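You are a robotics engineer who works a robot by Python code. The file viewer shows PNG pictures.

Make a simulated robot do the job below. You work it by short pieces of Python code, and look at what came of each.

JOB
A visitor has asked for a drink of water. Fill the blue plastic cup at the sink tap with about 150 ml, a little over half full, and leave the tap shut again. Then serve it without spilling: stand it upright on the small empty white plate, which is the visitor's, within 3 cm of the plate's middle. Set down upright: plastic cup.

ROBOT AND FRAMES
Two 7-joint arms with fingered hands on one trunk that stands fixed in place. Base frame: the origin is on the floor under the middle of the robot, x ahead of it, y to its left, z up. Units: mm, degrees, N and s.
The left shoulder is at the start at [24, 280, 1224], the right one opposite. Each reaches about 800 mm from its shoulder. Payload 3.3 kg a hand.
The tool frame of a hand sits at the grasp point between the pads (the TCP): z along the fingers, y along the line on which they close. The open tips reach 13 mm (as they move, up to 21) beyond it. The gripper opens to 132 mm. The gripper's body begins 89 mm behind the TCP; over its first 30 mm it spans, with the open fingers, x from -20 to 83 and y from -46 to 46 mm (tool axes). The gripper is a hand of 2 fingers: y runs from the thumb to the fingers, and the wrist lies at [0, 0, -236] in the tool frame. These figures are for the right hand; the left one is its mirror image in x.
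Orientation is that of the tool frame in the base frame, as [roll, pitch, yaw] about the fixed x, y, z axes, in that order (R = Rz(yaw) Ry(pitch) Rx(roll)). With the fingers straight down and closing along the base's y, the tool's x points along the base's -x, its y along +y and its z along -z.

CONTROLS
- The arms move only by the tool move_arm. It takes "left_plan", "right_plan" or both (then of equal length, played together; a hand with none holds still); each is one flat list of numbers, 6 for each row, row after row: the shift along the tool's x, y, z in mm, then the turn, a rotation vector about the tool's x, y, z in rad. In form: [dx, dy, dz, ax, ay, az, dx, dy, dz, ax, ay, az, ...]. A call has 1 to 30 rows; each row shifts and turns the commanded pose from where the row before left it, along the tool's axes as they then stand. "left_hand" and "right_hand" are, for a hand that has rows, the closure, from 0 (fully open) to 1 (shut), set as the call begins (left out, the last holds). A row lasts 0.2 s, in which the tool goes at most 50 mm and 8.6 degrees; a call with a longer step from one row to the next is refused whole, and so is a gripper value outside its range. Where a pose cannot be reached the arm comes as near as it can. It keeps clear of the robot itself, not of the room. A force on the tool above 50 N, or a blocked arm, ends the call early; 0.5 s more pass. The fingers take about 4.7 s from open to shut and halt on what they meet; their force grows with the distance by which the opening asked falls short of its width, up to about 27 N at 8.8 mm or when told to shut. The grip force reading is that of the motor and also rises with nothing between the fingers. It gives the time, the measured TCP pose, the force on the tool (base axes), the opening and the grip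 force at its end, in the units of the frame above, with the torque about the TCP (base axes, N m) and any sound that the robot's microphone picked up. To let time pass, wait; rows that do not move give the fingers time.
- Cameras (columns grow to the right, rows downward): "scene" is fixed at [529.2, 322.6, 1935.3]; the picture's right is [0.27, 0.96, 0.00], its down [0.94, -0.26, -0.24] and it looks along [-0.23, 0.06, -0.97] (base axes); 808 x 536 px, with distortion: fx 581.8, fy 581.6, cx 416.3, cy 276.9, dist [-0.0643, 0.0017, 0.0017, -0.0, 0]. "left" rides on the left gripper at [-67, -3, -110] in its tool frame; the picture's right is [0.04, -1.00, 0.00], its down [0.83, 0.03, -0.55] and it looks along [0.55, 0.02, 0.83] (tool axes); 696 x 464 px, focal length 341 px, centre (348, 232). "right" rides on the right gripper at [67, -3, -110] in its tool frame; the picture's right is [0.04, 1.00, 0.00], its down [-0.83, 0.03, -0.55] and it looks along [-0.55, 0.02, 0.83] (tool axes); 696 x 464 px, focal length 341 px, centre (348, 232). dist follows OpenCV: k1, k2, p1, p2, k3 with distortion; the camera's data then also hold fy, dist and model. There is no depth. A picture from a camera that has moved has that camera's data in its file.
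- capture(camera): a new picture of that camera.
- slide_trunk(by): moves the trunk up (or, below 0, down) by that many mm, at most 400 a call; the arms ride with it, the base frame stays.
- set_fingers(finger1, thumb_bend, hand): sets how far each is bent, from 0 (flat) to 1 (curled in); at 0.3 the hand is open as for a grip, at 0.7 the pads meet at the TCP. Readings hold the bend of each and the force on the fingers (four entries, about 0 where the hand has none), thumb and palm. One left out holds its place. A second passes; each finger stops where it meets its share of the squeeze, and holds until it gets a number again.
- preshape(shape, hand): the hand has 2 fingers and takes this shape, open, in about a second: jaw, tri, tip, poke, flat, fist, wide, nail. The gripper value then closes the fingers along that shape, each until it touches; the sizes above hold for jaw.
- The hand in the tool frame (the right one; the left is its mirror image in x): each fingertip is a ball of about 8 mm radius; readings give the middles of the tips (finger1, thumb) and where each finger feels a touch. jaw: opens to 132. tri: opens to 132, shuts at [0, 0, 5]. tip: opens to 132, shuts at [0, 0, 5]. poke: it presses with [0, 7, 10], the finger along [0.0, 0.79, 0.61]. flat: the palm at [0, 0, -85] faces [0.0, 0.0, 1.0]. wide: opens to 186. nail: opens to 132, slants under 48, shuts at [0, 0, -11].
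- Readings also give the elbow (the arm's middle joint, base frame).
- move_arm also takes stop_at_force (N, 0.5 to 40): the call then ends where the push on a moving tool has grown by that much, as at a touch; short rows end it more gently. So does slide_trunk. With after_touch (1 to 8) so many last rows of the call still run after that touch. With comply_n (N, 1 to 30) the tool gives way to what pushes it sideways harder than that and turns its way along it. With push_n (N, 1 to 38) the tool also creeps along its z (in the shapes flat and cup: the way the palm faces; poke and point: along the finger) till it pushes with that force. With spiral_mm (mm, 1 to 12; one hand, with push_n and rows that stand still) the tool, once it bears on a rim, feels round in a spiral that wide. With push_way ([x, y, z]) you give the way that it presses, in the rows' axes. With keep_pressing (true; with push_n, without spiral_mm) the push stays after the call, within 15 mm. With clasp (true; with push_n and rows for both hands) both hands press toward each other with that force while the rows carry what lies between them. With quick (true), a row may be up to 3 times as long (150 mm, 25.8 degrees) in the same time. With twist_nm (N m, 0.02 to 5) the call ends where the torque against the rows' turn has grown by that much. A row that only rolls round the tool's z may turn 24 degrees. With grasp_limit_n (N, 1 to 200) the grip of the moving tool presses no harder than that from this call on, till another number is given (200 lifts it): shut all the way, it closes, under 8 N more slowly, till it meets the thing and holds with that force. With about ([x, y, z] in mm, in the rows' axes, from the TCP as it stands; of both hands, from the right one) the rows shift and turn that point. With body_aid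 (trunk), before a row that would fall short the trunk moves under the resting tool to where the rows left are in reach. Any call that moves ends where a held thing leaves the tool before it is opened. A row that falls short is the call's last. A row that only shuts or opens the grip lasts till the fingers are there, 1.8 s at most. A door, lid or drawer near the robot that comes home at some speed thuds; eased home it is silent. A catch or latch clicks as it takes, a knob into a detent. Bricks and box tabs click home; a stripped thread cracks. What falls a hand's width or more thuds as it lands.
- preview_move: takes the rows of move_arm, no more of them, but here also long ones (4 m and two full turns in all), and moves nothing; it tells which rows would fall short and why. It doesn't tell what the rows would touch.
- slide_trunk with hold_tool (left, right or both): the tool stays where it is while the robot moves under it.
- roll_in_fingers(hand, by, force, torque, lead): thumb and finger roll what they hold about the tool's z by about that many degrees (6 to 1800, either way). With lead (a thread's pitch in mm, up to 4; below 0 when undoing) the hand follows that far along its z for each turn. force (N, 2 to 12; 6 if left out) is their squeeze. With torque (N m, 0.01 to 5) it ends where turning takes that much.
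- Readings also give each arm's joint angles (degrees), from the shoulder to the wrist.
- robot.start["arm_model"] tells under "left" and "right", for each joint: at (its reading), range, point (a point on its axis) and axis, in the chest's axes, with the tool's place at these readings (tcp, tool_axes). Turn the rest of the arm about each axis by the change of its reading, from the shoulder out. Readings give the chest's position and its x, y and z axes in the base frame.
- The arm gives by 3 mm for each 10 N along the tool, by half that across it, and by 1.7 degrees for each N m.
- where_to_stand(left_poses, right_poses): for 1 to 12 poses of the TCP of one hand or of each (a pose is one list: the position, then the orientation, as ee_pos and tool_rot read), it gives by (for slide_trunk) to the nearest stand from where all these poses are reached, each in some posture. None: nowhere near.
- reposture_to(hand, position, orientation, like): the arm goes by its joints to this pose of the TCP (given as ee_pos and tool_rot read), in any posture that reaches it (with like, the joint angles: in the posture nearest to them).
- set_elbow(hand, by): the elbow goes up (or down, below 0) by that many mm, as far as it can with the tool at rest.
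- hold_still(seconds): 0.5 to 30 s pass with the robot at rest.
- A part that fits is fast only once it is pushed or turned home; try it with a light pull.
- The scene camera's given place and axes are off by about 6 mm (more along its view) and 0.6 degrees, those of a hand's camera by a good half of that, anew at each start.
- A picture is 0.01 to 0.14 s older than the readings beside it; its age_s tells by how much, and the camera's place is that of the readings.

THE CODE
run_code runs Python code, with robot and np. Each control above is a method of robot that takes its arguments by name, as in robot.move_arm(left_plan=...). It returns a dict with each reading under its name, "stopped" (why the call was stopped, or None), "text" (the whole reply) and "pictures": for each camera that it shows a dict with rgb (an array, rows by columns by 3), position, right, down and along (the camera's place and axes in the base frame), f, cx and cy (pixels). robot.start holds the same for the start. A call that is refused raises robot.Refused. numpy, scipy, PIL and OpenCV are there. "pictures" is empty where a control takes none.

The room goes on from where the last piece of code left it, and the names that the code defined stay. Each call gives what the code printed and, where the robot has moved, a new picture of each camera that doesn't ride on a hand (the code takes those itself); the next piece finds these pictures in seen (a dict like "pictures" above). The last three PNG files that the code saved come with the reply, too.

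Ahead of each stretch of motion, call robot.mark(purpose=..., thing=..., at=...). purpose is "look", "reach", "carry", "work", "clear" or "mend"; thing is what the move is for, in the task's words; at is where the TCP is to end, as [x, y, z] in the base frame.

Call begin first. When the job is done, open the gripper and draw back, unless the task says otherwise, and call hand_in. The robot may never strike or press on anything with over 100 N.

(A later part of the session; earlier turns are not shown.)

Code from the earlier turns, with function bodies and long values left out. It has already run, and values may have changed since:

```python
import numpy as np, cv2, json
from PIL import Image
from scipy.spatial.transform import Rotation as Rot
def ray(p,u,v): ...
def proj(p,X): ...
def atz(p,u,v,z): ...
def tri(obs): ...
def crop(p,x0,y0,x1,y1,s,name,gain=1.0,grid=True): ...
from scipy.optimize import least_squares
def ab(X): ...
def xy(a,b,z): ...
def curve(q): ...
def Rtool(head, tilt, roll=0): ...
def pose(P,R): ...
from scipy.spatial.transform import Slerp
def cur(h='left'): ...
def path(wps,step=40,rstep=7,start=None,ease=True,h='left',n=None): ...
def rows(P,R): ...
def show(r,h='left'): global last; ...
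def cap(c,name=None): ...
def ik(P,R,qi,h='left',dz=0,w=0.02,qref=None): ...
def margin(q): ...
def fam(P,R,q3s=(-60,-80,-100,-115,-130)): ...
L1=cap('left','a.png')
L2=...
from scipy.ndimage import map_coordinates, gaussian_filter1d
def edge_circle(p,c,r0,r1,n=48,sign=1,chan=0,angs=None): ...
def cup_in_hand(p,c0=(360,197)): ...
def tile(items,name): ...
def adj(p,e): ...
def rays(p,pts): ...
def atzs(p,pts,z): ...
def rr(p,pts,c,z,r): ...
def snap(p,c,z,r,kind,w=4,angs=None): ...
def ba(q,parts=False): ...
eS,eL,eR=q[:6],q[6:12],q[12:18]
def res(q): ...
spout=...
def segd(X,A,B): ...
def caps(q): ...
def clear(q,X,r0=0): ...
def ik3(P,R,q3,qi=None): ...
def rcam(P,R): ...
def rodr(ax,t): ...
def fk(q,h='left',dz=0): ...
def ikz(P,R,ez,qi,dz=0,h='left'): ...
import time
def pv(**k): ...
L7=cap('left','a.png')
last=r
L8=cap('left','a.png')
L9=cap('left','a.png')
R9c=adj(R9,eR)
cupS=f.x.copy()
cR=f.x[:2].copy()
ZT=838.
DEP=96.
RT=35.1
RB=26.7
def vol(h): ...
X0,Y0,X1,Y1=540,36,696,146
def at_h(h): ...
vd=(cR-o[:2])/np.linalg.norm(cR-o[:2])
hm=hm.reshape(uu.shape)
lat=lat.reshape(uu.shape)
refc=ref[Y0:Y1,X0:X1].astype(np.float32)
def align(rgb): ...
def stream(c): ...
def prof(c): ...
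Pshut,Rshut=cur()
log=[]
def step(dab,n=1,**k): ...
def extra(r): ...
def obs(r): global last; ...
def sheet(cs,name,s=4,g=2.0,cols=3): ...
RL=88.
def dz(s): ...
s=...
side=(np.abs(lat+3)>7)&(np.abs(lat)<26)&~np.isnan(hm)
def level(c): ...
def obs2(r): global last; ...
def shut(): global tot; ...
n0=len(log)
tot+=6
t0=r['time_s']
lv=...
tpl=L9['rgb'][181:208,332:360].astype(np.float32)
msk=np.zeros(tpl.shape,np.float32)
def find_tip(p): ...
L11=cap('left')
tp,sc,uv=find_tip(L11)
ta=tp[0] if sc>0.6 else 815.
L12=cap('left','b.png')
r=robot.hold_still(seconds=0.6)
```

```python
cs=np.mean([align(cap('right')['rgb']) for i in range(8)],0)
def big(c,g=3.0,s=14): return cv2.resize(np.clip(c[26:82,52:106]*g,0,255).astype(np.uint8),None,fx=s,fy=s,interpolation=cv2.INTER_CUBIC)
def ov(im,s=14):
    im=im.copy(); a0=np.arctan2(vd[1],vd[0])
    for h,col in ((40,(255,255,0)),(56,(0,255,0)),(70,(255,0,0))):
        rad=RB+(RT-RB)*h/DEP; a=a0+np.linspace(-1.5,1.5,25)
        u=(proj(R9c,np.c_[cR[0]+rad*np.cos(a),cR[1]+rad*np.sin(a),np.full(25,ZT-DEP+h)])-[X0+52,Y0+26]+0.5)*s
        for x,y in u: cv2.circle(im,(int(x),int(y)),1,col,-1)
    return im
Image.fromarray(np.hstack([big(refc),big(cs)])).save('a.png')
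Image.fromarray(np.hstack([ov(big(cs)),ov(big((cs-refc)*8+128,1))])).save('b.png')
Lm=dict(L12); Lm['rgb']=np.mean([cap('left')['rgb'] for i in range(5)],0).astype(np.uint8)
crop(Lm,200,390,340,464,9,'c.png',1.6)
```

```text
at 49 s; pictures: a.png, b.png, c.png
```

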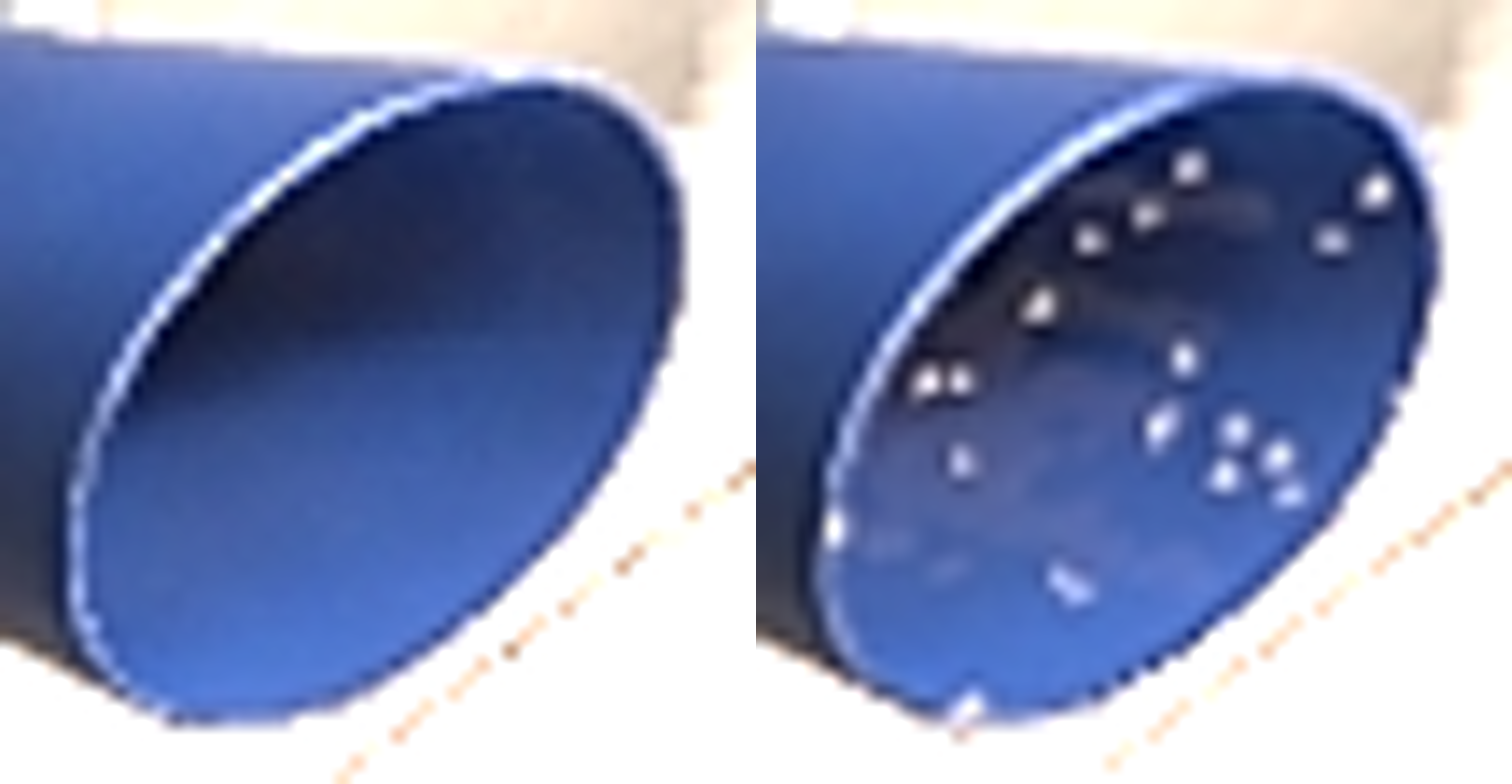

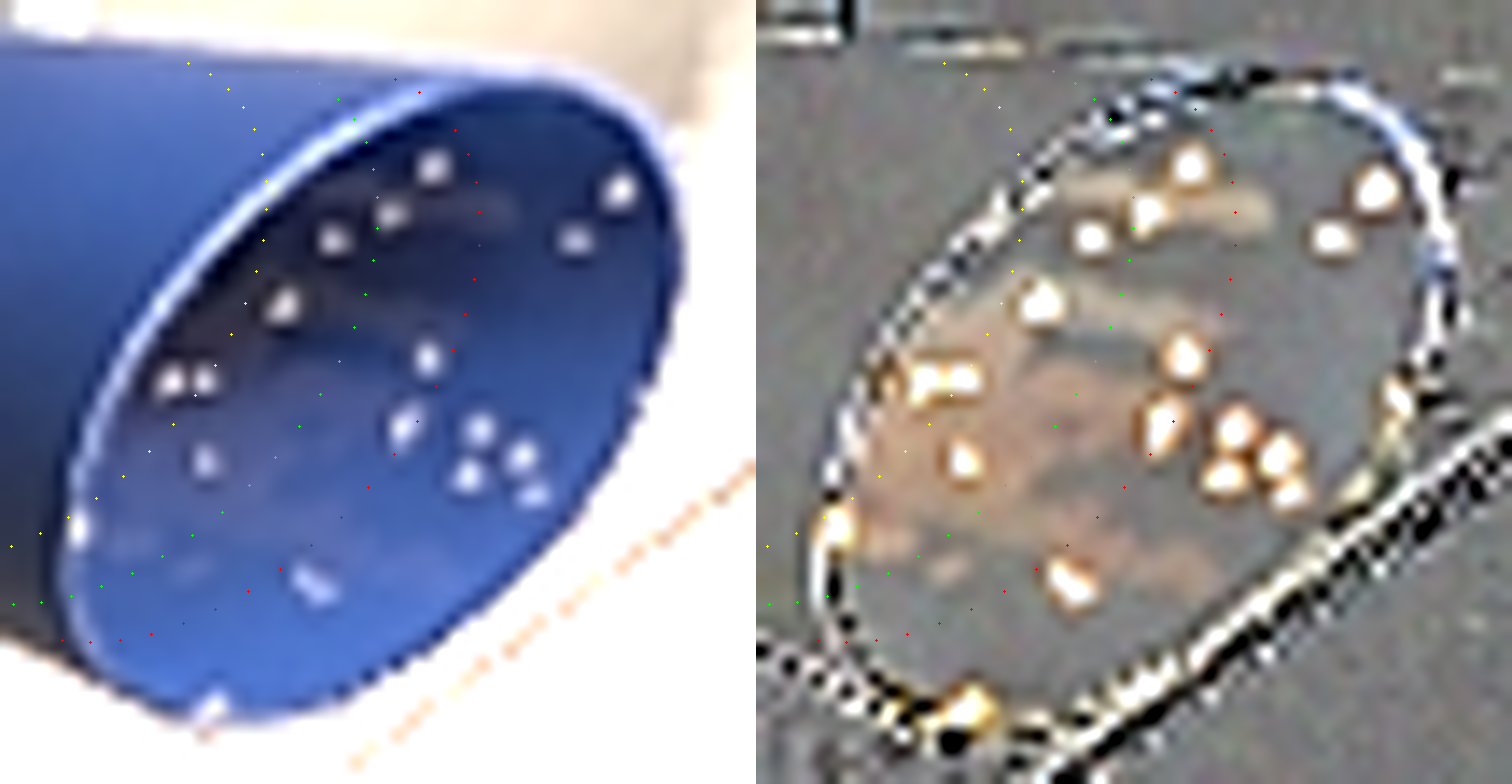

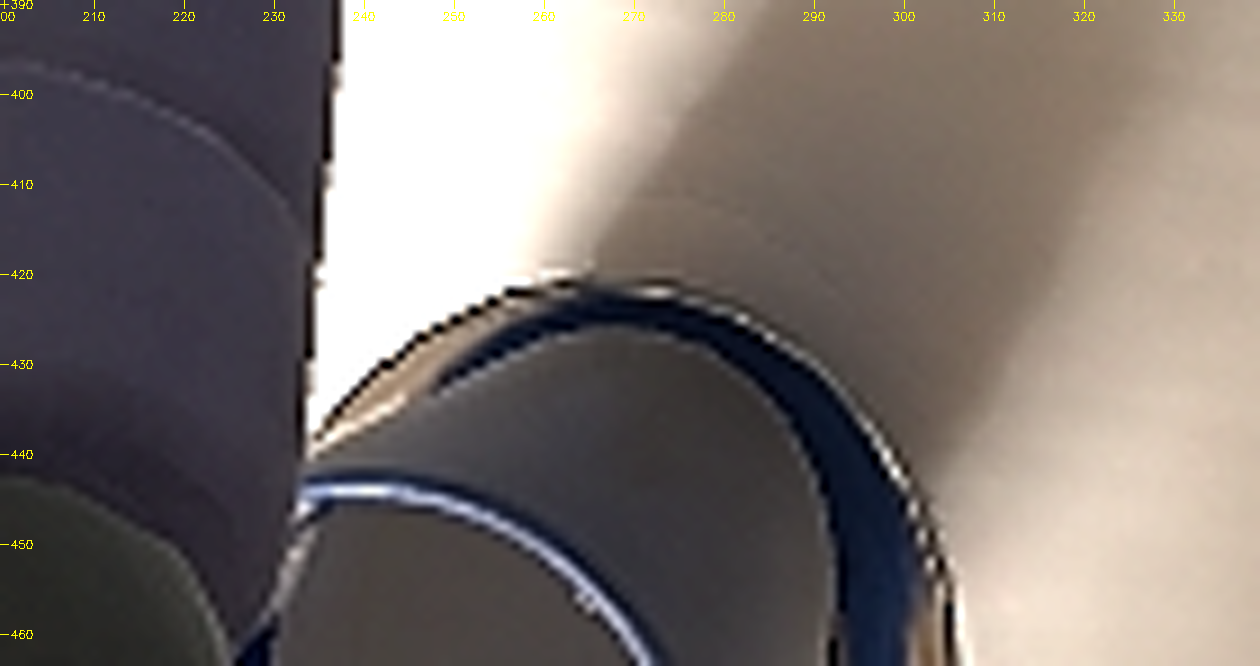

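```python
Lmc=adj(Lm,eL)
rimp=[(233,442.7),(241,441.8),(250,443.5),(258,448),(265,453.5),(270,459),(272.5,463)]
f=least_squares(lambda q:np.r_[rr(Lmc,rimp,q[:2],837,36.9),(q-cupS[:2])*0.1],cupS[:2]); print(f.x,f.fun); cL=f.x
def wall_h(p,u,v,c,zt=837.):
    for h in np.arange(DEP,-1,-0.25):
        if np.linalg.norm(atzs(p,[(u,v)],zt-DEP+h)[0,:2]-c)>RB+(RT-RB)*h/DEP: return h
for u in (229,230,231,232): print(u,wall_h(Lmc,u,462,cL))
print(Lm['rgb'][462,222:240].T)
crop(Lm,215,435,280,464,20,'a.png',2.5)
crop(L11,215,435,280,464,20,'b.png',2.5)
S12=cap('scene'); crop(S12,470,240,600,340,8,'c.png')
```

```text
[322.2 579. ] [-0.2  0.2  0.2 -0.3 -0.2  0.1  0.1 -0.1  0.1]
229 30.5
230 27.75
231 25.25
232 22.75
[[36 33 59 49 36  0  4  0 44 45 45 46 45 45 46 45 46 45]
 [36 33 58 47 36  2  7  2 43 42 41 42 41 42 42 42 42 40]
 [33 30 56 50 44 15 22 13 49 43 42 42 41 41 40 40 40 39]]
at 49 s; pictures: a.png, b.png, c.png
```

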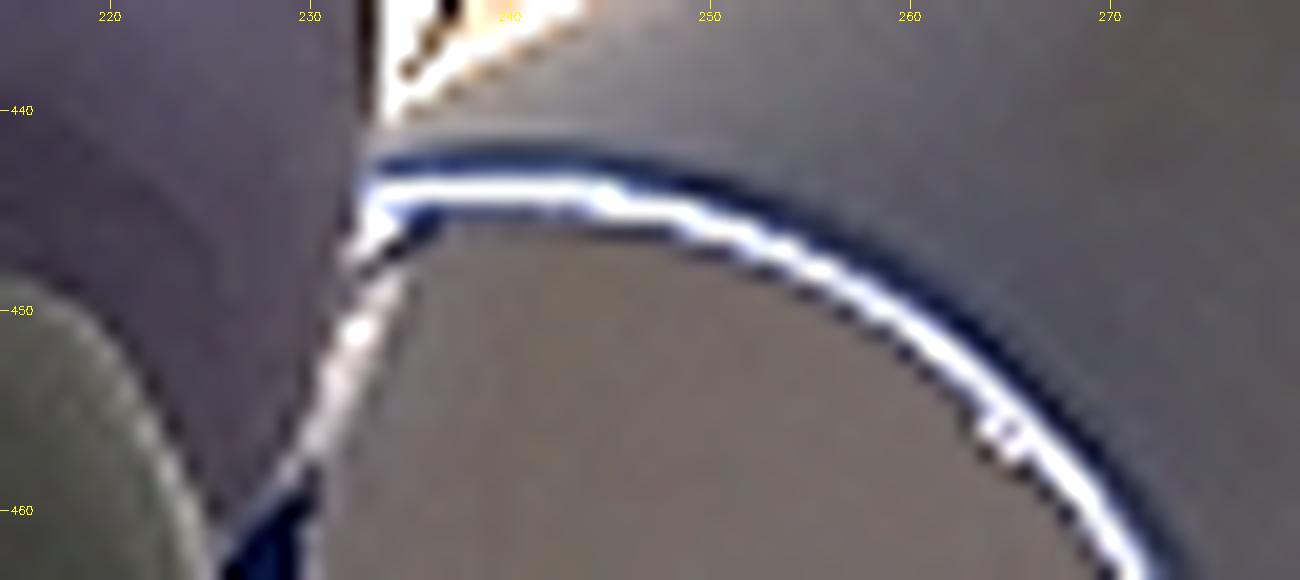

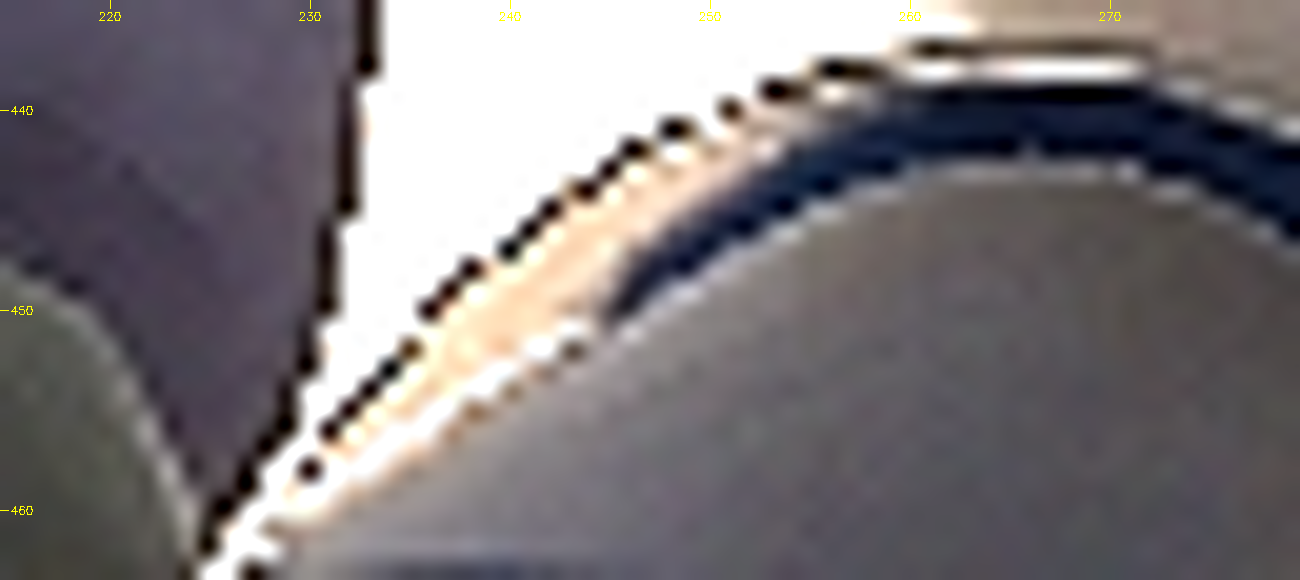

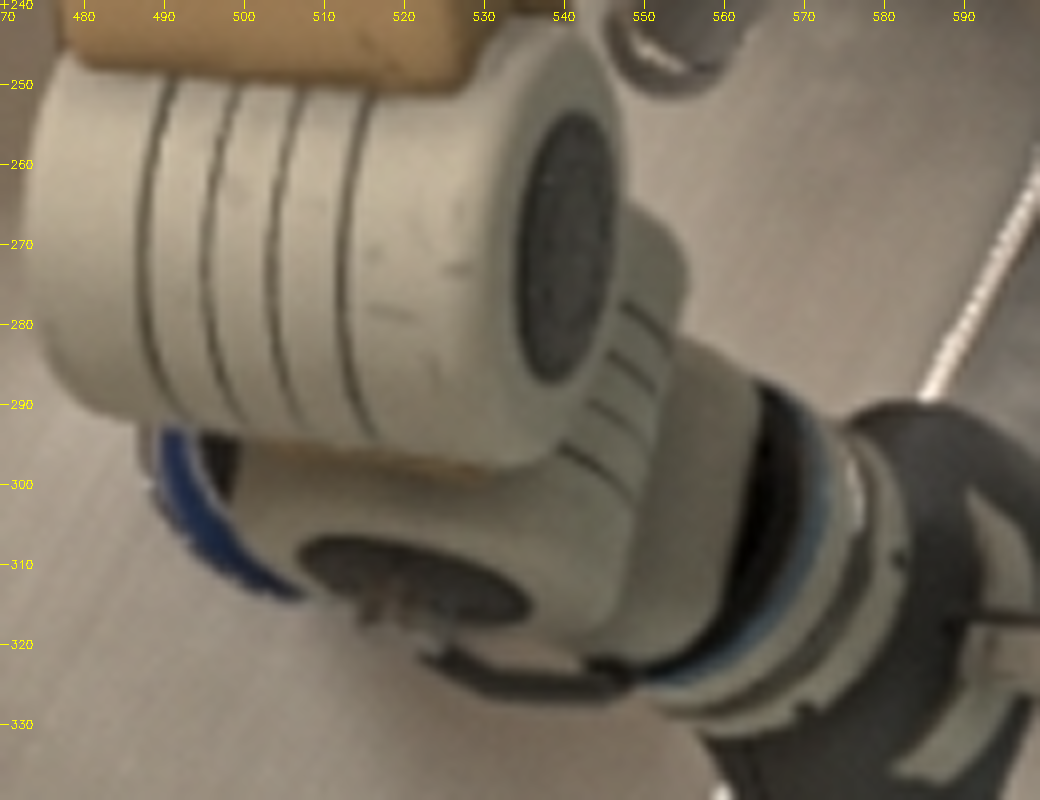

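```python
PL,RL_=cur()
camTL=RL_.inv().apply(L12['position']-PL); axTL=[RL_.inv().apply(L12[k]) for k in ('right','down','along')]
def lcam(P,R):
    p=dict(L12); p['position']=P+R.apply(camTL); p['right'],p['down'],p['along']=[R.apply(a) for a in axTL]; return adj(p,eL)
def circ(c,h,zt=837.,rad=None,n=36):
    rad=rad or RB+(RT-RB)*h/DEP; a=np.linspace(0,2*np.pi,n,endpoint=False); return np.c_[c[0]+rad*np.cos(a),c[1]+rad*np.sin(a),np.full(n,zt-DEP+h)]
print('lever tip while open',ab(atz(adj(L11,eL),337,234,1064)))
for hd,tl,ro in ((56,52,0),(56,47,0),(56,47,-5),(56,47,5),(54,47,-8),(56,45,-8)):
    Rv=Rtool(hd,tl,ro); Pv=xy(803,113,1046)-Rv.apply([0,1.5,5]); c=lcam(Pv,Rv)
    u=proj(c,circ(cupS,DEP)); w=proj(c,circ(cupS,56)); q,e=ikz(Pv,Rv,1345,last['left_joint angles'])
    print(hd,tl,ro,'rim',u.min(0),u.max(0),'water',w.min(0),w.max(0),np.round(q),clear(q,spout,11))
# ledge
for nm,p,pp in (('L7',L7,[(250,106.5),(375,122)]),('L8',L8,[(240,166),(600,218)]),('L2',L2,[(0,186),(344,0)]),('L1',L1,[(0,69),(138,0)])):
    print(nm,[ab(atz(adj(p,eL),*pp[0],z))[0].round(1) for z in (960,980,1000,1020)],[ab(atz(adj(p,eL),*pp[1],z))[0].round(1) for z in (960,980,1000,1020)])
for nm,p,pp in (('L7',L7,(500,20)),('L8',L8,(500,76))): print('top',nm,[ab(atz(adj(p,eL),*pp,z))[0].round(1) for z in (1020,1040,1060,1080,1100)])
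```

```text
lever tip while open [ 817.7  112.6 1064. ]
56 52 0 rim [199.2 425. ] [282.7 522.8] water [221.6 419.7] [287.9 496.4] [-44. 132.  20.  91. -55. -25. -90.] [160, 77, 50, 49, 81, 57, 114]
56 47 0 rim [207.8 399.7] [286.3 487.4] water [228.2 393.5] [290.9 462.8] [-44. 131.  22.  87. -56. -18. -95.] [161, 74, 46, 48, 72, 54, 112]
56 47 -5 rim [179.  394.3] [260.5 483.4] water [200.7 388.7] [265.5 458.9] [-44. 131.  22.  87. -56. -18. -90.] [161, 74, 46, 48, 68, 57, 110]
56 47 5 rim [236.  403.6] [312.1 490.5] water [255.3 396.9] [316.3 465.7] [ -44.  131.   22.   87.  -56.  -18. -100.] [161, 74, 46, 48, 76, 51, 114]
54 47 -8 rim [166.9 394.9] [250.6 485. ] water [188.8 389. ] [255.2 460.1] [-43. 130.  21.  88. -54. -18. -89.] [164, 69, 40, 43, 65, 57, 109]
56 45 -8 rim [165.7 380.7] [247.3 467.1] water [187.5 375. ] [252.3 443.3] [-44. 131.  22.  85. -56. -15. -88.] [161, 73, 44, 48, 62, 57, 108]
L7 [np.float64(897.7), np.float64(883.4), np.float64(869.1), np.float64(854.7)] [np.float64(897.6), np.float64(883.3), np.float64(869.0), np.float64(854.7)]
L8 [np.float64(886.6), np.float64(876.8), np.float64(867.0), np.float64(857.2)] [np.float64(884.8), np.float64(875.1), np.float64(865.5), np.float64(855.9)]
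L2 [np.float64(904.0), np.float64(886.2), np.float64(868.4), np.float64(850.6)] [np.float64(903.0), np.float64(885.3), np.float64(867.6), np.float64(849.9)]
L1 [np.float64(919.9), np.float64(894.3), np.float64(868.7), np.float64(843.1)] [np.float64(917.9), np.float64(892.5), np.float64(867.1), np.float64(841.6)]
top L7 [np.float64(948.5), np.float64(923.9), np.float64(899.3), np.float64(874.7), np.float64(850.1)]
top L8 [np.float64(930.5), np.float64(911.0), np.float64(891.4), np.float64(871.8), np.float64(852.2)]
at 49 s; pictures: none, as the robot has not moved
```

```python
Rv=Rtool(57,45,7); P_,R_=cur()
c0=ab(P_+R_.apply([0,0.5,4.5])); c1=np.array([831.6,114.3,1046])
sp=np.array([0,-0.1,-0.05,0.1,0.45,0.8,1.0]); sr=np.array([0,0.12,0.35,0.6,0.8,0.95,1.0])
R=Slerp([0,1],Rot.concatenate([R_,Rv]))(sr)
P=np.array([xy(*(c0+(c1-c0)*s))-R[i].apply([0,0.5,4.5]) for i,s in enumerate(sp)])
t=pv(left_plan=rows(P,R)); print(t); assert 'every' in t
robot.mark(purpose='reach',thing='sink tap lever, to top the cup up',at=[float(x) for x in P[-1]])
r=robot.move_arm(left_plan=rows(P,R),left_hand=0.82); show(r)
L13=cap('left','a.png'); print(find_tip(L13)); P_,R_=cur(); print('tips',[ab(P_+R_.apply(x)) for x in r['left_fingertips']])
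crop(L13,220,385,350,464,10,'b.png',2.0)
```

```text
every row is in reach
time_s: 50.5
left_ee_pos: [506.5, 666.7, 1049.2]
left_tool_rot: [173.5, 44.7, -132.9]
left_ft_force: [0.7, 0.2, 0.6]
left_torque: [-0.06, 0.0, 0.04]
left_width: 24.2
left_finger_force: 0.0
left_bend: [0.63, 0.63]
left_finger forces: [0.1, 0.0, 0.0, 0.1, 0.1, 0.0]
left_fingertips: [[-0.1, 20.0, 4.3], [0.2, -20.3, 4.8]]
left_joint angles: [-47.5, 132.8, 22.3, 76.7, -53.1, -10.9, -106.7]
left_elbow: [195.4, 487.3, 1343.1]
left joints allow a turn about the tool's z of: [80.0, -290.0]
chest position: [8.6, 2.4, 1223.0]
(array([ 830.1,  114. , 1064.5]), 1.0, (np.int64(339), np.int64(200)))
tips [array([ 830.3,  133.7, 1047.8]), array([ 835.1,   93.8, 1044. ])]
at 51 s; pictures: scene, a.png, b.png
```

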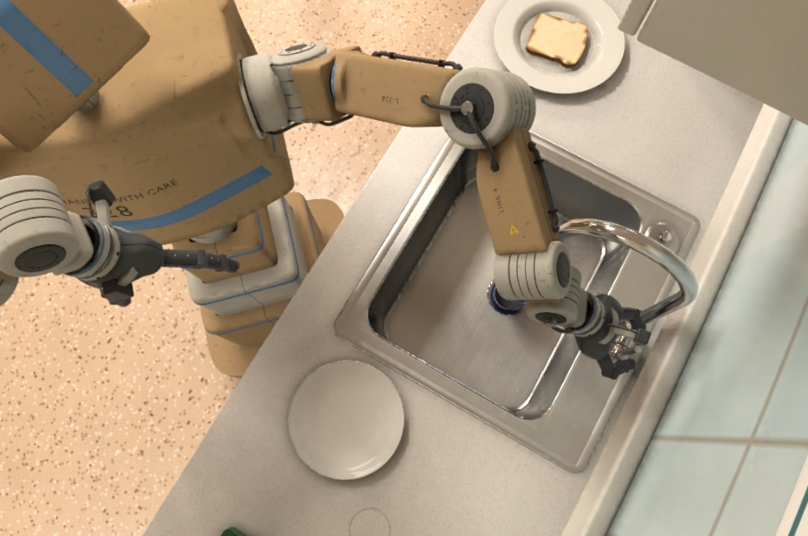

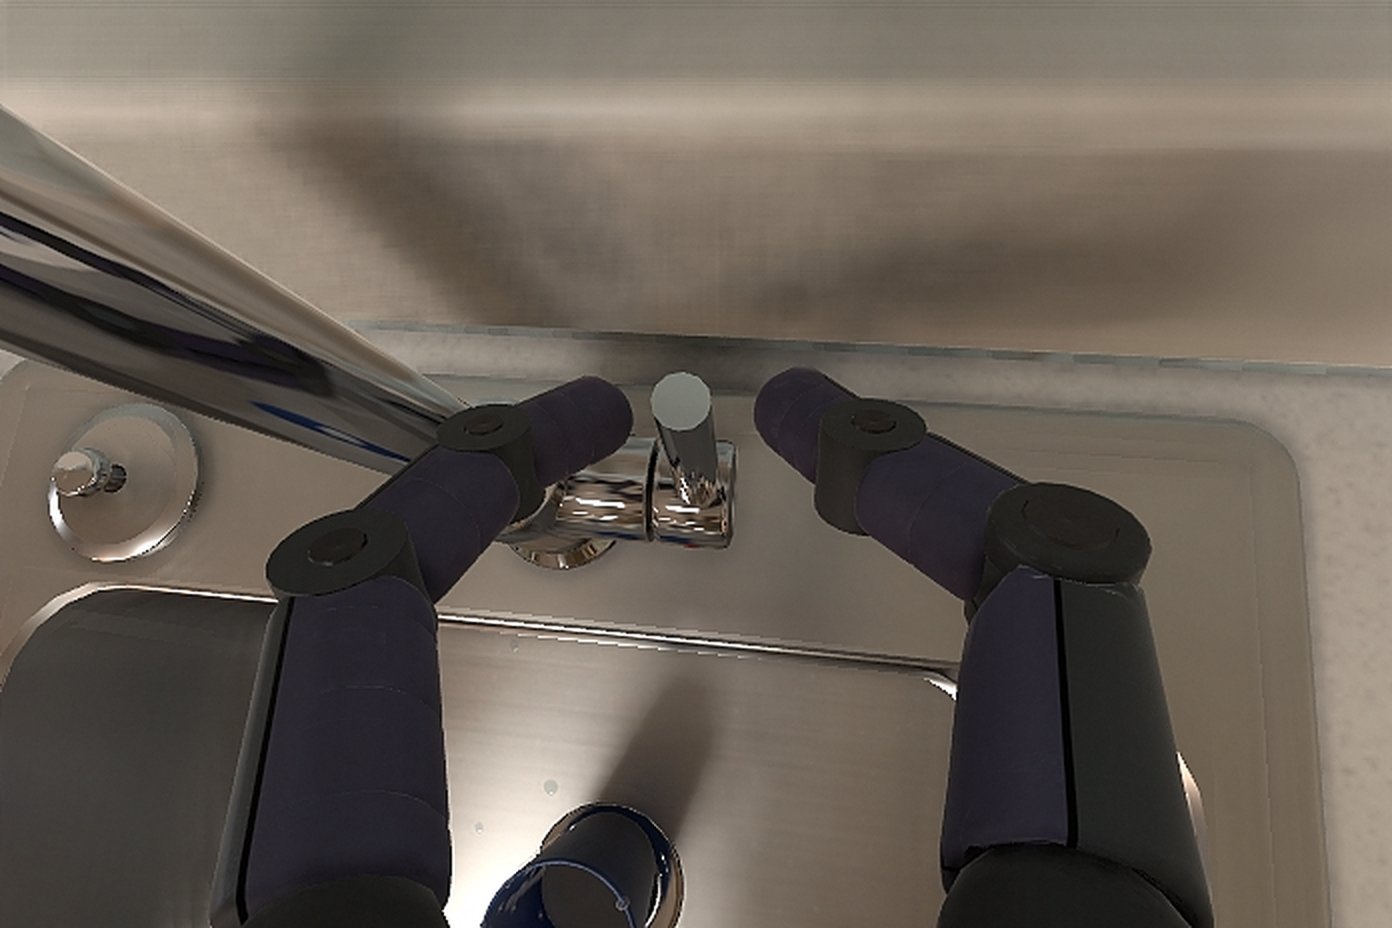

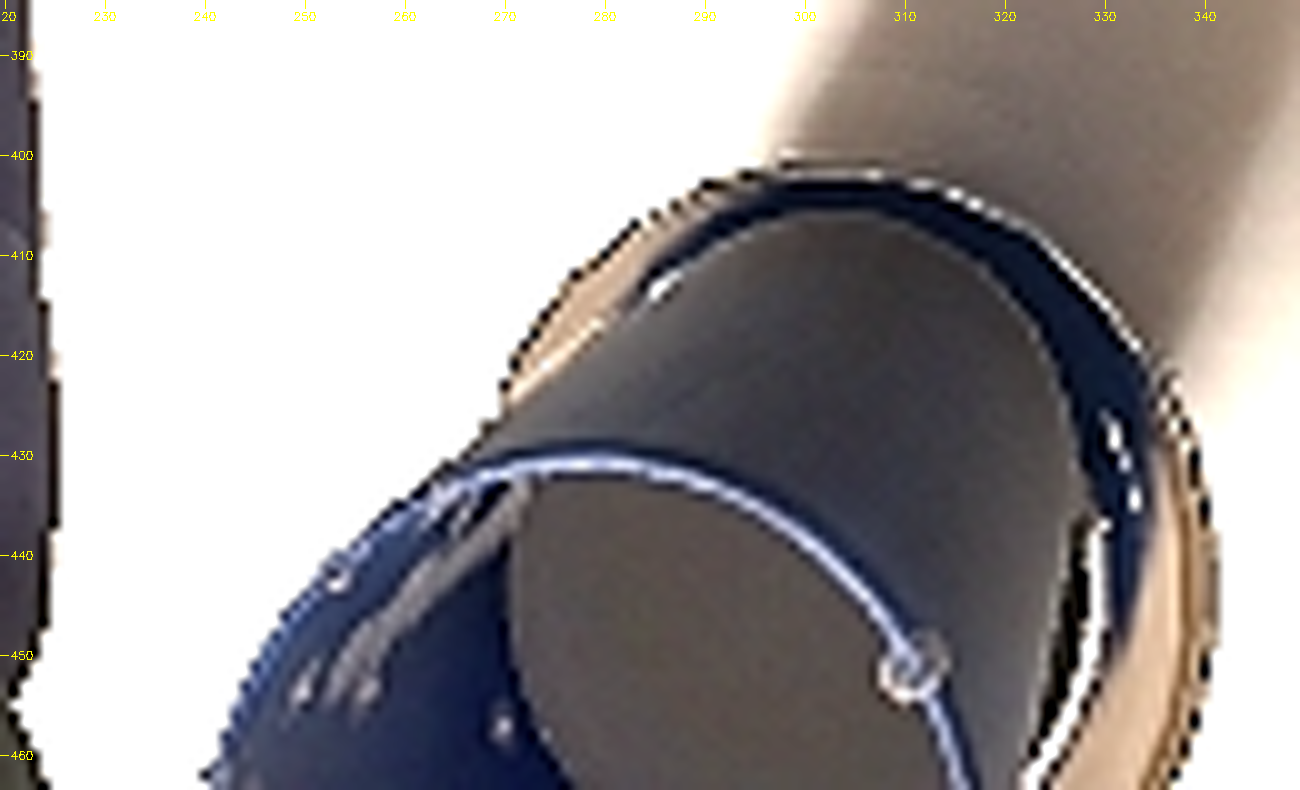

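```python
def samp(g,u): 
    v=map_coordinates(g,[u[:,1],u[:,0]],order=1,mode='constant',cval=np.nan); return v
def pj(p,X):
    X=X-p['position']; z=X@p['along']; return np.stack([p['cx']+p['f']*(X@p['right'])/z,p['cy']+p['f']*(X@p['down'])/z],-1)
def gauge(p,c0=None,zt=837.):
    p=adj(p,eL); im=p['rgb'].astype(float); B=im[...,2]; c=(cupS[:2] if c0 is None else c0).copy()
    rings=np.array([circ((0,0),DEP,zt,rad,90) for rad in (34.3,35.9,37.6)])
    for st_,n in ((1.,6),(0.25,4)):
        g=np.array([(x,y,0) for x in np.arange(-n,n+1)*st_ for y in np.arange(-n,n+1)*st_])+[*c,0]
        v=samp(B,pj(p,(g[:,None,None]+rings[None]).reshape(-1,3))).reshape(len(g),3,90)
        sc=np.nanmean(np.clip(v[:,1]-np.maximum(v[:,0],v[:,2]),0,40),1); c=g[np.nanargmax(sc),:2]
    hs=np.arange(15,85,0.5); S=[]; Rr_=im[...,0]-0.4*im[...,2]
    for h in hs:
        rad=RB+(RT-RB)*h/DEP; X=circ(c,h,zt,rad,72); o=p['position']
        vis=np.linalg.norm((o+(X-o)*((zt-o[2])/(X[:,2]-o[2]))[:,None])[:,:2]-c,axis=1)<RT-4
        d=samp(Rr_,pj(p,circ(c,h,zt,rad-0.9,72)[vis]))-samp(Rr_,pj(p,circ(c,h,zt,rad+0.9,72)[vis])); d=d[~np.isnan(d)]
        S.append(np.median(d) if len(d)>=3 else 0)
    k=int(np.argmax(S)); return hs[k],S[k],c
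t0=time.time()
for i in range(3):
    h,s,c=gauge(cap('left')); print(h,s,c,vol(h))
t0=time.time(); gauge(L13); print(time.time()-t0)
def gimg(p,h,c,t='',s=4,box=(225,370,345,464),zt=837.):
    x0,y0,x1,y1=box; im=cv2.resize(np.clip(p['rgb'][y0:y1,x0:x1]*2.0,0,255).astype(np.uint8),None,fx=s,fy=s,interpolation=cv2.INTER_CUBIC)
    for X,col in ((circ(c,h,zt),(255,255,0)),(circ(c,DEP,zt,35.9),(255,0,0))):
        for x,y in (pj(adj(p,eL),X)-[x0,y0]+.5)*s: cv2.circle(im,(int(x),int(y)),1,col,-1)
    return cv2.putText(im,'%s h%.1f %dml'%(t,h,vol(h)),(5,15),0,.5,(255,0,0))
Image.fromarray(gimg(L13,h,c,s=9)).save('a.png')
```

```text
29.5 24.35487213938393 [321.1 577.8] 72.661565370012
29.5 26.066748710839082 [321.1 577.8] 72.661565370012
29.5 27.558291121753665 [321.1 577.8] 72.661565370012
0.052103281021118164
at 51 s; pictures: a.png
```

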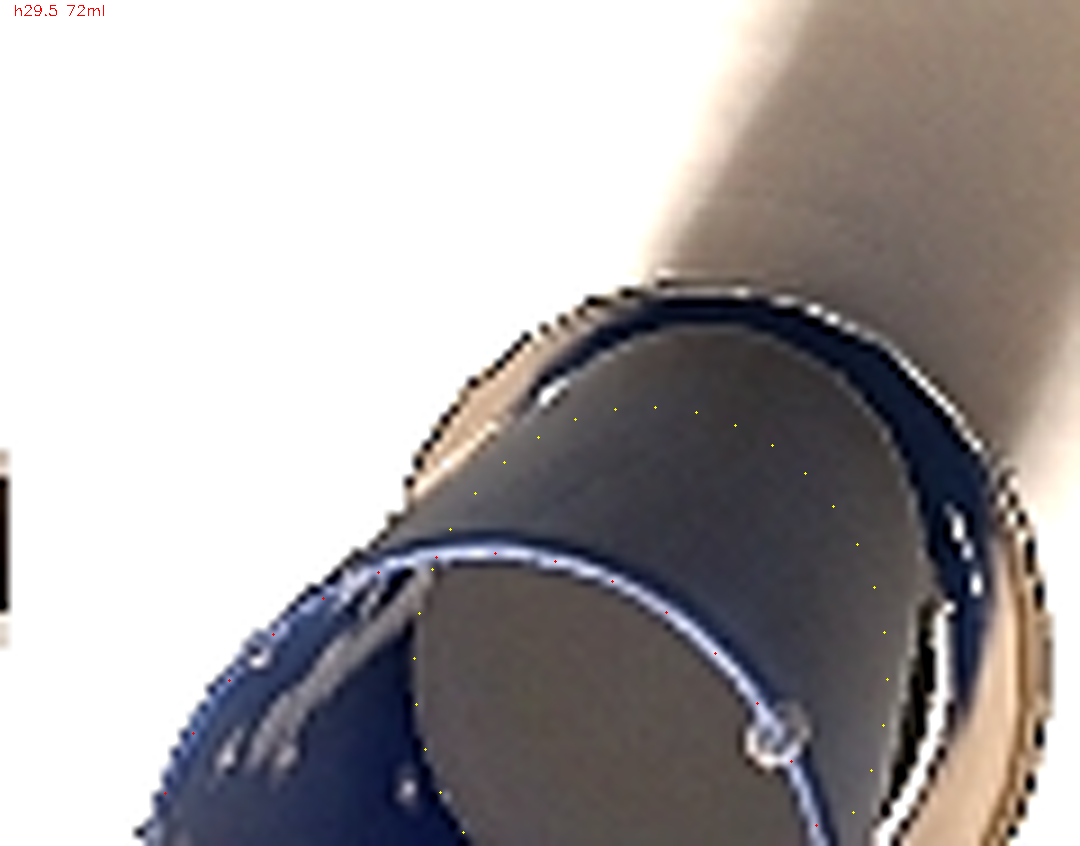

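```python
def mv(ds,**k):
    global last
    R_=cur()[1]; plan=[]
    for d in ds: plan+=[float(x) for x in R_.inv().apply(xy(*d))]+[0,0,0]
    r=robot.move_arm(left_plan=plan,**k); last=r; P_,R_=cur()
    print(r['time_s'],'tips',ab(P_+R_.apply(np.mean(r['left_fingertips'],0))),'F',ab(r['left_ft_force']),'w',r['left_width'],extra(r)); return r
Z=(0,0,0); Pq=cur()[0]
robot.mark(purpose='reach',thing='sink tap lever',at=[float(x) for x in Pq])
r=mv([(-1.8,1.0,0)]+[Z]*6,left_hand=1.0,grasp_limit_n=12)
robot.mark(purpose='work',thing='sink tap lever: open to fill the cup',at=[float(x) for x in Pq+xy(-12,1,-1)])
r=mv([(-3.5,0,0),(-3.5,0,-.2),(-3.5,0,-.4)]); topen=r['time_s']-0.4
robot.mark(purpose='reach',thing='front of the sink tap lever, ready to push it shut',at=[float(x) for x in Pq+xy(-31,-1,-1)])
r=mv([Z,Z,Z,(-9,-1,0),(-10,-1,0)],left_hand=0.84)
r=mv([Z],left_hand=1.0)
robot.mark(purpose='work',thing='fill the blue plastic cup, then shut the tap',at=[float(x) for x in Pq+xy(-14,-1,-1)])
G_=[]; T=[];V=[]
while True:
    p=cap('left'); h,s,c=gauge(p); t=r['time_s']-topen; G_.append((round(t,1),p,h,c))
    if s>9 and 65<vol(h)<80+16*t: T.append(t);V.append(vol(h))
    rate=np.median((np.array(V[-4:])-73)/np.array(T[-4:])) if len(T)>=2 else 8.
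    est=73+rate*t; print(round(t,1),h,round(s,1),round(vol(h)),'rate %.1f est %.0f'%(rate,est))
    if est+rate*1.6>=149 or t>14: break
    r=robot.hold_still(seconds=0.5); last=r
r=mv([(5,0,0)]*3+[(3,0,0)]*3,stop_at_force=7)
r=robot.hold_still(seconds=1.0); show(r)
L14=cap('left','b.png'); h,s,c=gauge(L14); print('final',h,s,vol(h),find_tip(L14)); G_.append(('end',L14,h,c))
ims=[gimg(p,h,c,t,s=3) for t,p,h,c in G_[-12:]]
while len(ims)%4: ims.append(ims[0]*0)
Image.fromarray(np.vstack([np.hstack(ims[i:i+4]) for i in range(0,len(ims),4)])).save('a.png')
```

```text
52.0 tips [ 831.8  115.7 1045.2] F [ 2.7 -2.3 -0.5] w 8.6 []
53.1 tips [ 820.9  115.8 1045.3] F [ 3.7 -1.4  0.7] w 8.6 []
56.0 tips [ 801.1  113.6 1044.9] F [ 0.4 -0.6  0.2] w 22.0 []
57.6 tips [ 801.8  114.5 1044.4] F [0.3 0.1 0.9] w 0.0 []
4.9 44.5 18.4 115 rate 8.0 est 112
5.6 47.0 17.2 122 rate 8.7 est 122
6.3 50.0 14.7 131 rate 8.8 est 128
7.1 51.0 15.8 134 rate 8.7 est 135
7.8 53.5 13.3 142 rate 8.8 est 142
62.5 tips [ 819.9  114.9 1045.6] F [-3.3 -0.8 -0.3] w 0.0 ["stopped in row 6 (left hand): the force on the tool changed by as much as was asked; the commanded pose now lies on the row's line, as far along as the tool got"]
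time_s: 63.5
left_ee_pos: [497.3, 657.7, 1048.9]
left_tool_rot: [173.5, 44.8, -132.8]
left_ft_force: [-2.3, -2.5, 0.5]
left_mean force: [-2.27, -2.82, 0.4]
left_torque: [0.02, 0.01, 0.0]
left_width: 0.0
left_finger_force: 12.2
left_bend: [0.7, 0.7]
left_finger forces: [0.0, 0.1, 0.0, 0.0, 0.1, 0.1]
left_fingertips: [[0.0, 6.6, 5.4], [0.0, -4.9, 4.1]]
left_joint angles: [-45.1, 132.1, 21.5, 81.5, -54.5, -12.8, -104.2]
left_elbow: [188.1, 490.8, 1345.2]
chest position: [7.9, 3.2, 1222.1]
final 58.0 17.514803729659945 156.15194262183255 (array([ 831.9,  113.2, 1064.5]), 1.0, (np.int64(344), np.int64(159)))
at 63 s; pictures: scene, b.png, a.png
```

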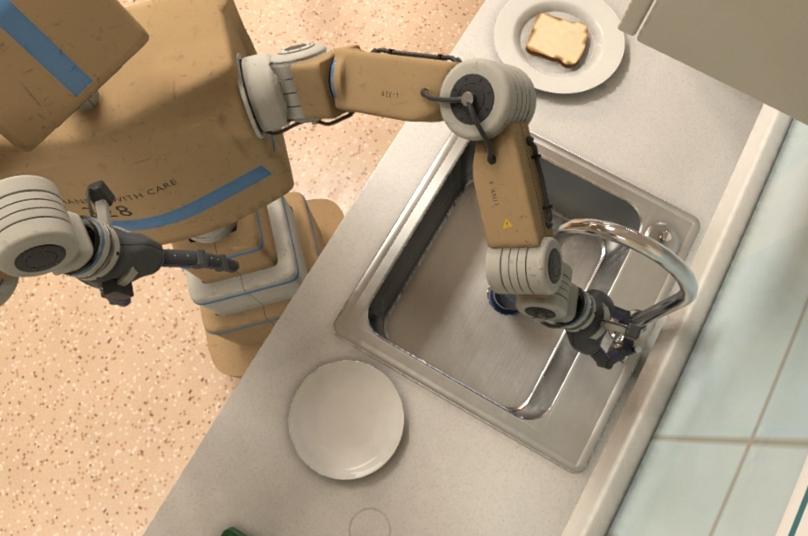

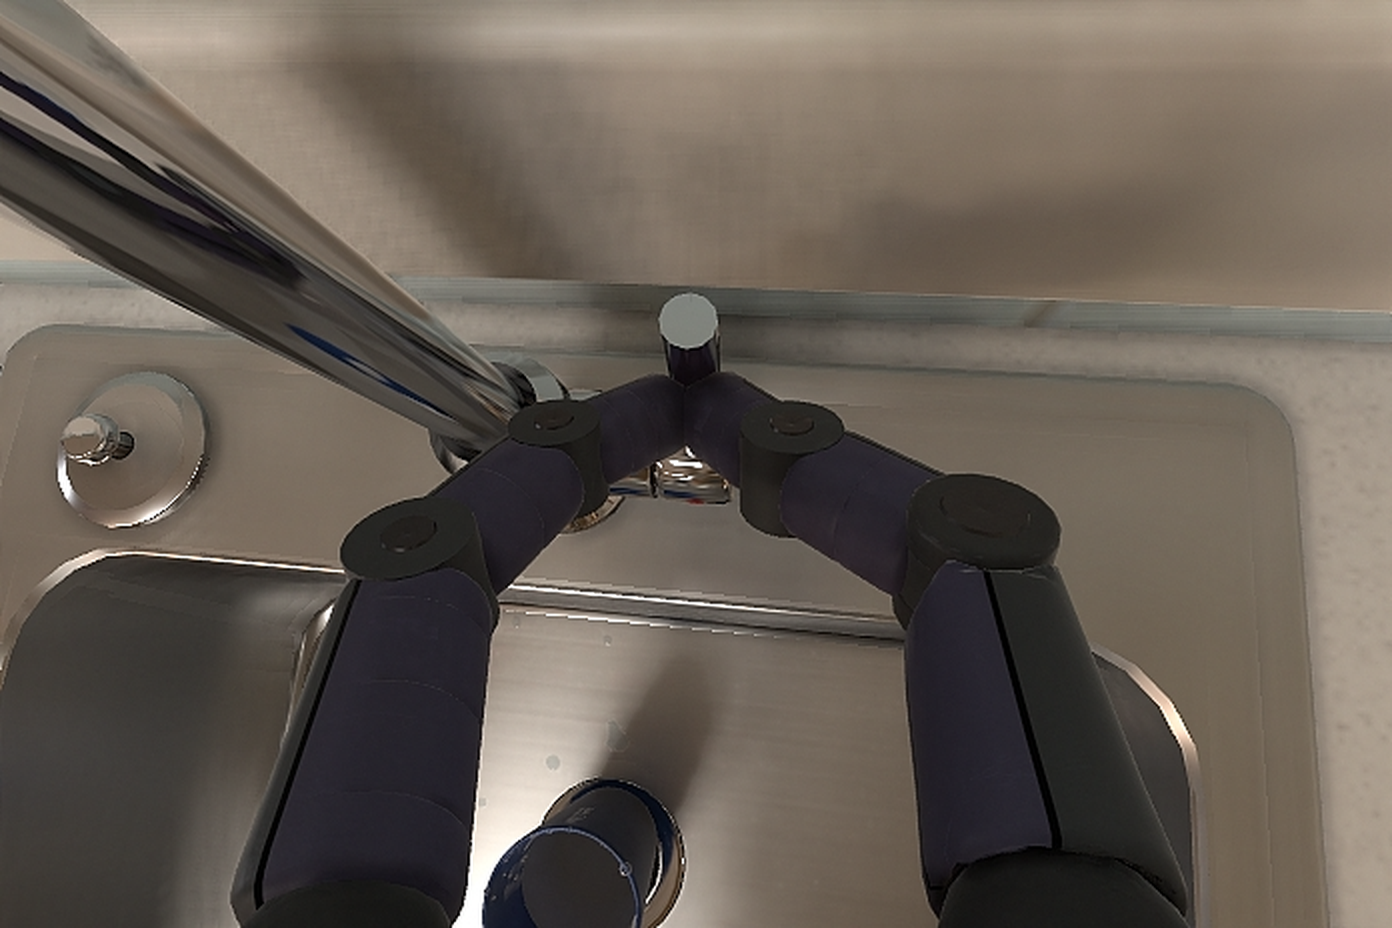

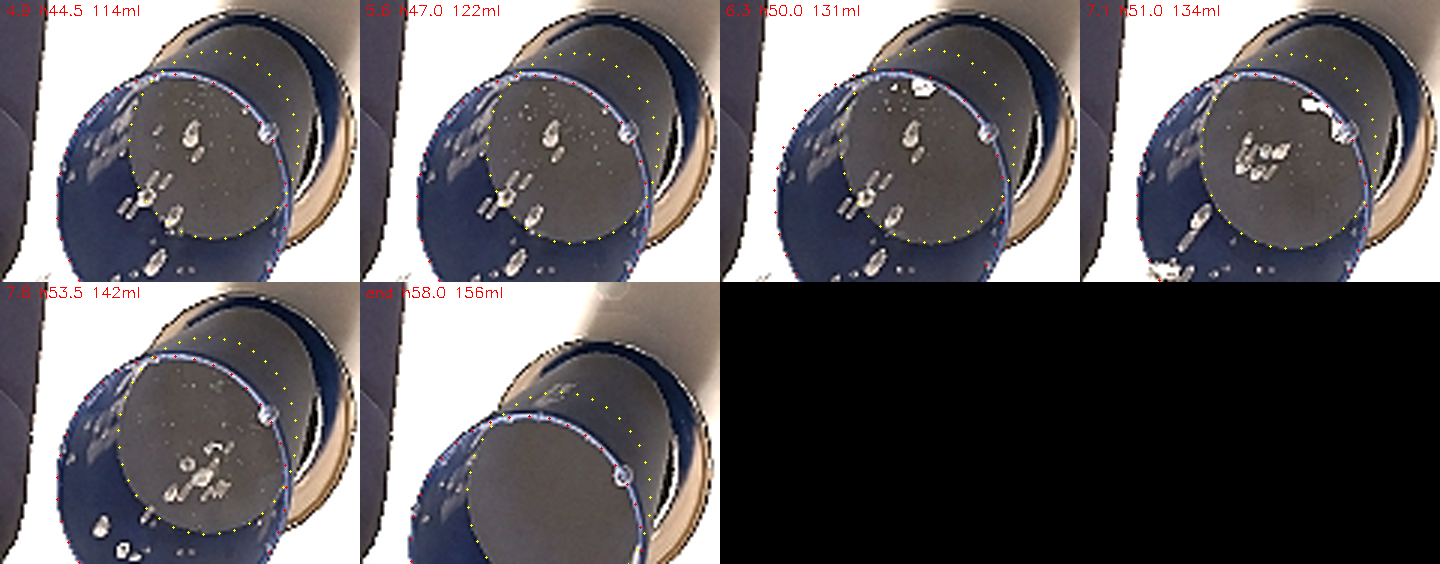

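```python
R15=cap('right'); crop(R15,560,40,696,150,7,'a.png',1.8)
gc=np.array([cupS[0],cupS[1],809.])
for hd,tl in ((45,20),(45,30),(30,30),(60,30),(45,38)):
    Rs2=Rtool(hd,tl); print('sink',hd,tl)
    for nm,P_ in (('grip',gc),('above',xy(620,150,900)),('high',xy(610,80,1010))):
        q,e=ik3(P_,Rs2,-105); s='   %s out %s e%.0f m%.0f ez%.0f sp%d'%(nm,np.round(q),e,margin(q),fk(q)[2][3,2],min(clear(q,spout,11)))
        q,e=ik3(P_,Rs2,10,np.array([-50,110,10,100,-30,-30,-110.])); print(s,' up %s e%.0f m%.0f ez%.0f sp%d'%(np.round(q),e,margin(q),fk(q)[2][3,2],min(clear(q,spout,11))))
for hd in (-20,0,15):
    Rp=Rtool(hd,30); P_=np.array([485,197,990.])
    q,e=ik3(P_,Rp,-105); s='plate %d out %s e%.0f m%.0f'%(hd,np.round(q),e,margin(q))
    q,e=ik3(P_,Rp,40,np.array([-55,135,40,100,-50,-30,-110.])); print(s,' up %s e%.0f m%.0f'%(np.round(q),e,margin(q)))
```

```text
sink 45 20
   grip out [  76.   83. -105.  101.  -51.  -25. -121.] e0 m33 ez1199 sp29  up [ -58.  111.   10.  103.  -32.  -18. -109.] e0 m8 ez1256 sp33
   above out [  98.   83. -105.  113.  -76.  -22. -106.] e0 m8 ez1222 sp46  up [ -34.  110.   10.  115.  -55.  -16. -101.] e0 m29 ez1292 sp48
   high out [ 118.   68. -105.  114.  -95.   -7.  -91.] e0 m-11 ez1277 sp62  up [-25. 135.  10. 119. -53.   5. -83.] e0 m12 ez1400 sp62
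sink 45 30
   grip out [  70.   85. -105.  109.  -40.  -39. -122.] e0 m35 ez1196 sp68  up [ -61.  109.   10.  110.  -26.  -36. -111.] e0 m5 ez1244 sp66
   above out [  93.   85. -105.  122.  -74.  -37. -100.] e0 m10 ez1217 sp60  up [-36. 108.  10. 123. -55. -33. -96.] e0 m21 ez1280 sp60
   high out [ 116.   68. -105.  126.  -97.  -17.  -78.] e0 m-13 ez1273 sp70  up [-25. 138.  10. 128. -53. -11. -74.] e0 m9 ez1405 sp70
sink 30 30
   grip out [  66.   90. -105.  108.  -26.  -31. -145.] e0 m27 ez1204 sp87  up [ -48.   88.   10.  108.  -28.  -31. -147.] e0 m18 ez1199 sp88
   above out [  92.   94. -105.  123.  -60.  -32. -129.] e0 m21 ez1215 sp60  up [ -14.   78.   13.  121.  -77.  -36. -128.] e7 m7 ez1164 sp63
   high out [ 118.   77. -105.  128.  -90.  -18. -101.] e0 m-6 ez1259 sp59  up [-18. 123.  10. 129. -57. -13. -98.] e0 m15 ez1366 sp59
sink 60 30
   grip out [  73.   77. -105.  105.  -57.  -42.  -95.] e0 m27 ez1187 sp55  up [-67. 124.  10. 108. -34. -33. -78.] e0 m-1 ez1260 sp62
   above out [  93.   75. -105.  119.  -86.  -35.  -74.] e0 m-2 ez1218 sp60  up [-46. 126.  10. 121. -53. -27. -67.] e0 m20 ez1321 sp60
   high out [ 114.   59. -105.  120. -103.  -14.  -60.] e0 m-19 ez1281 sp72  up [-31. 149.  10. 124. -52.  -4. -55.] e0 m-2 ez1421 sp72
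sink 45 38
   grip out [  62.   85. -105.  112.  -25.  -51. -128.] e0 m32 ez1190 sp102  up [ -67.  109.   10.  113.  -17.  -49. -114.] e0 m-1 ez1233 sp93
   above out [  87.   84. -105.  127.  -72.  -50.  -95.] e0 m12 ez1211 sp66  up [-43. 110.  10. 128. -53. -47. -91.] e0 m16 ez1278 sp66
   high out [ 112.   65. -105.  133. -102.  -26.  -66.] e0 m-18 ez1269 sp76  up [-29. 142.  10. 134. -55. -23. -64.] e0 m5 ez1409 sp76
plate -20 out [ 108.   36. -105.  111.  -63.  -13. -127.] e0 m21  up [ -51.  156.   40.  113.  -34.   -6. -118.] e0 m-9
plate 0 out [ 108.   26. -105.  109.  -74.  -17.  -98.] e0 m10  up [-50. 167.  40. 112. -42.  -8. -88.] e0 m-20
plate 15 out [ 108.   18. -105.  104.  -82.  -16.  -80.] e0 m2  up [-50. 176.  40. 108. -48.  -3. -69.] e0 m-29
at 63 s; pictures: a.png
```

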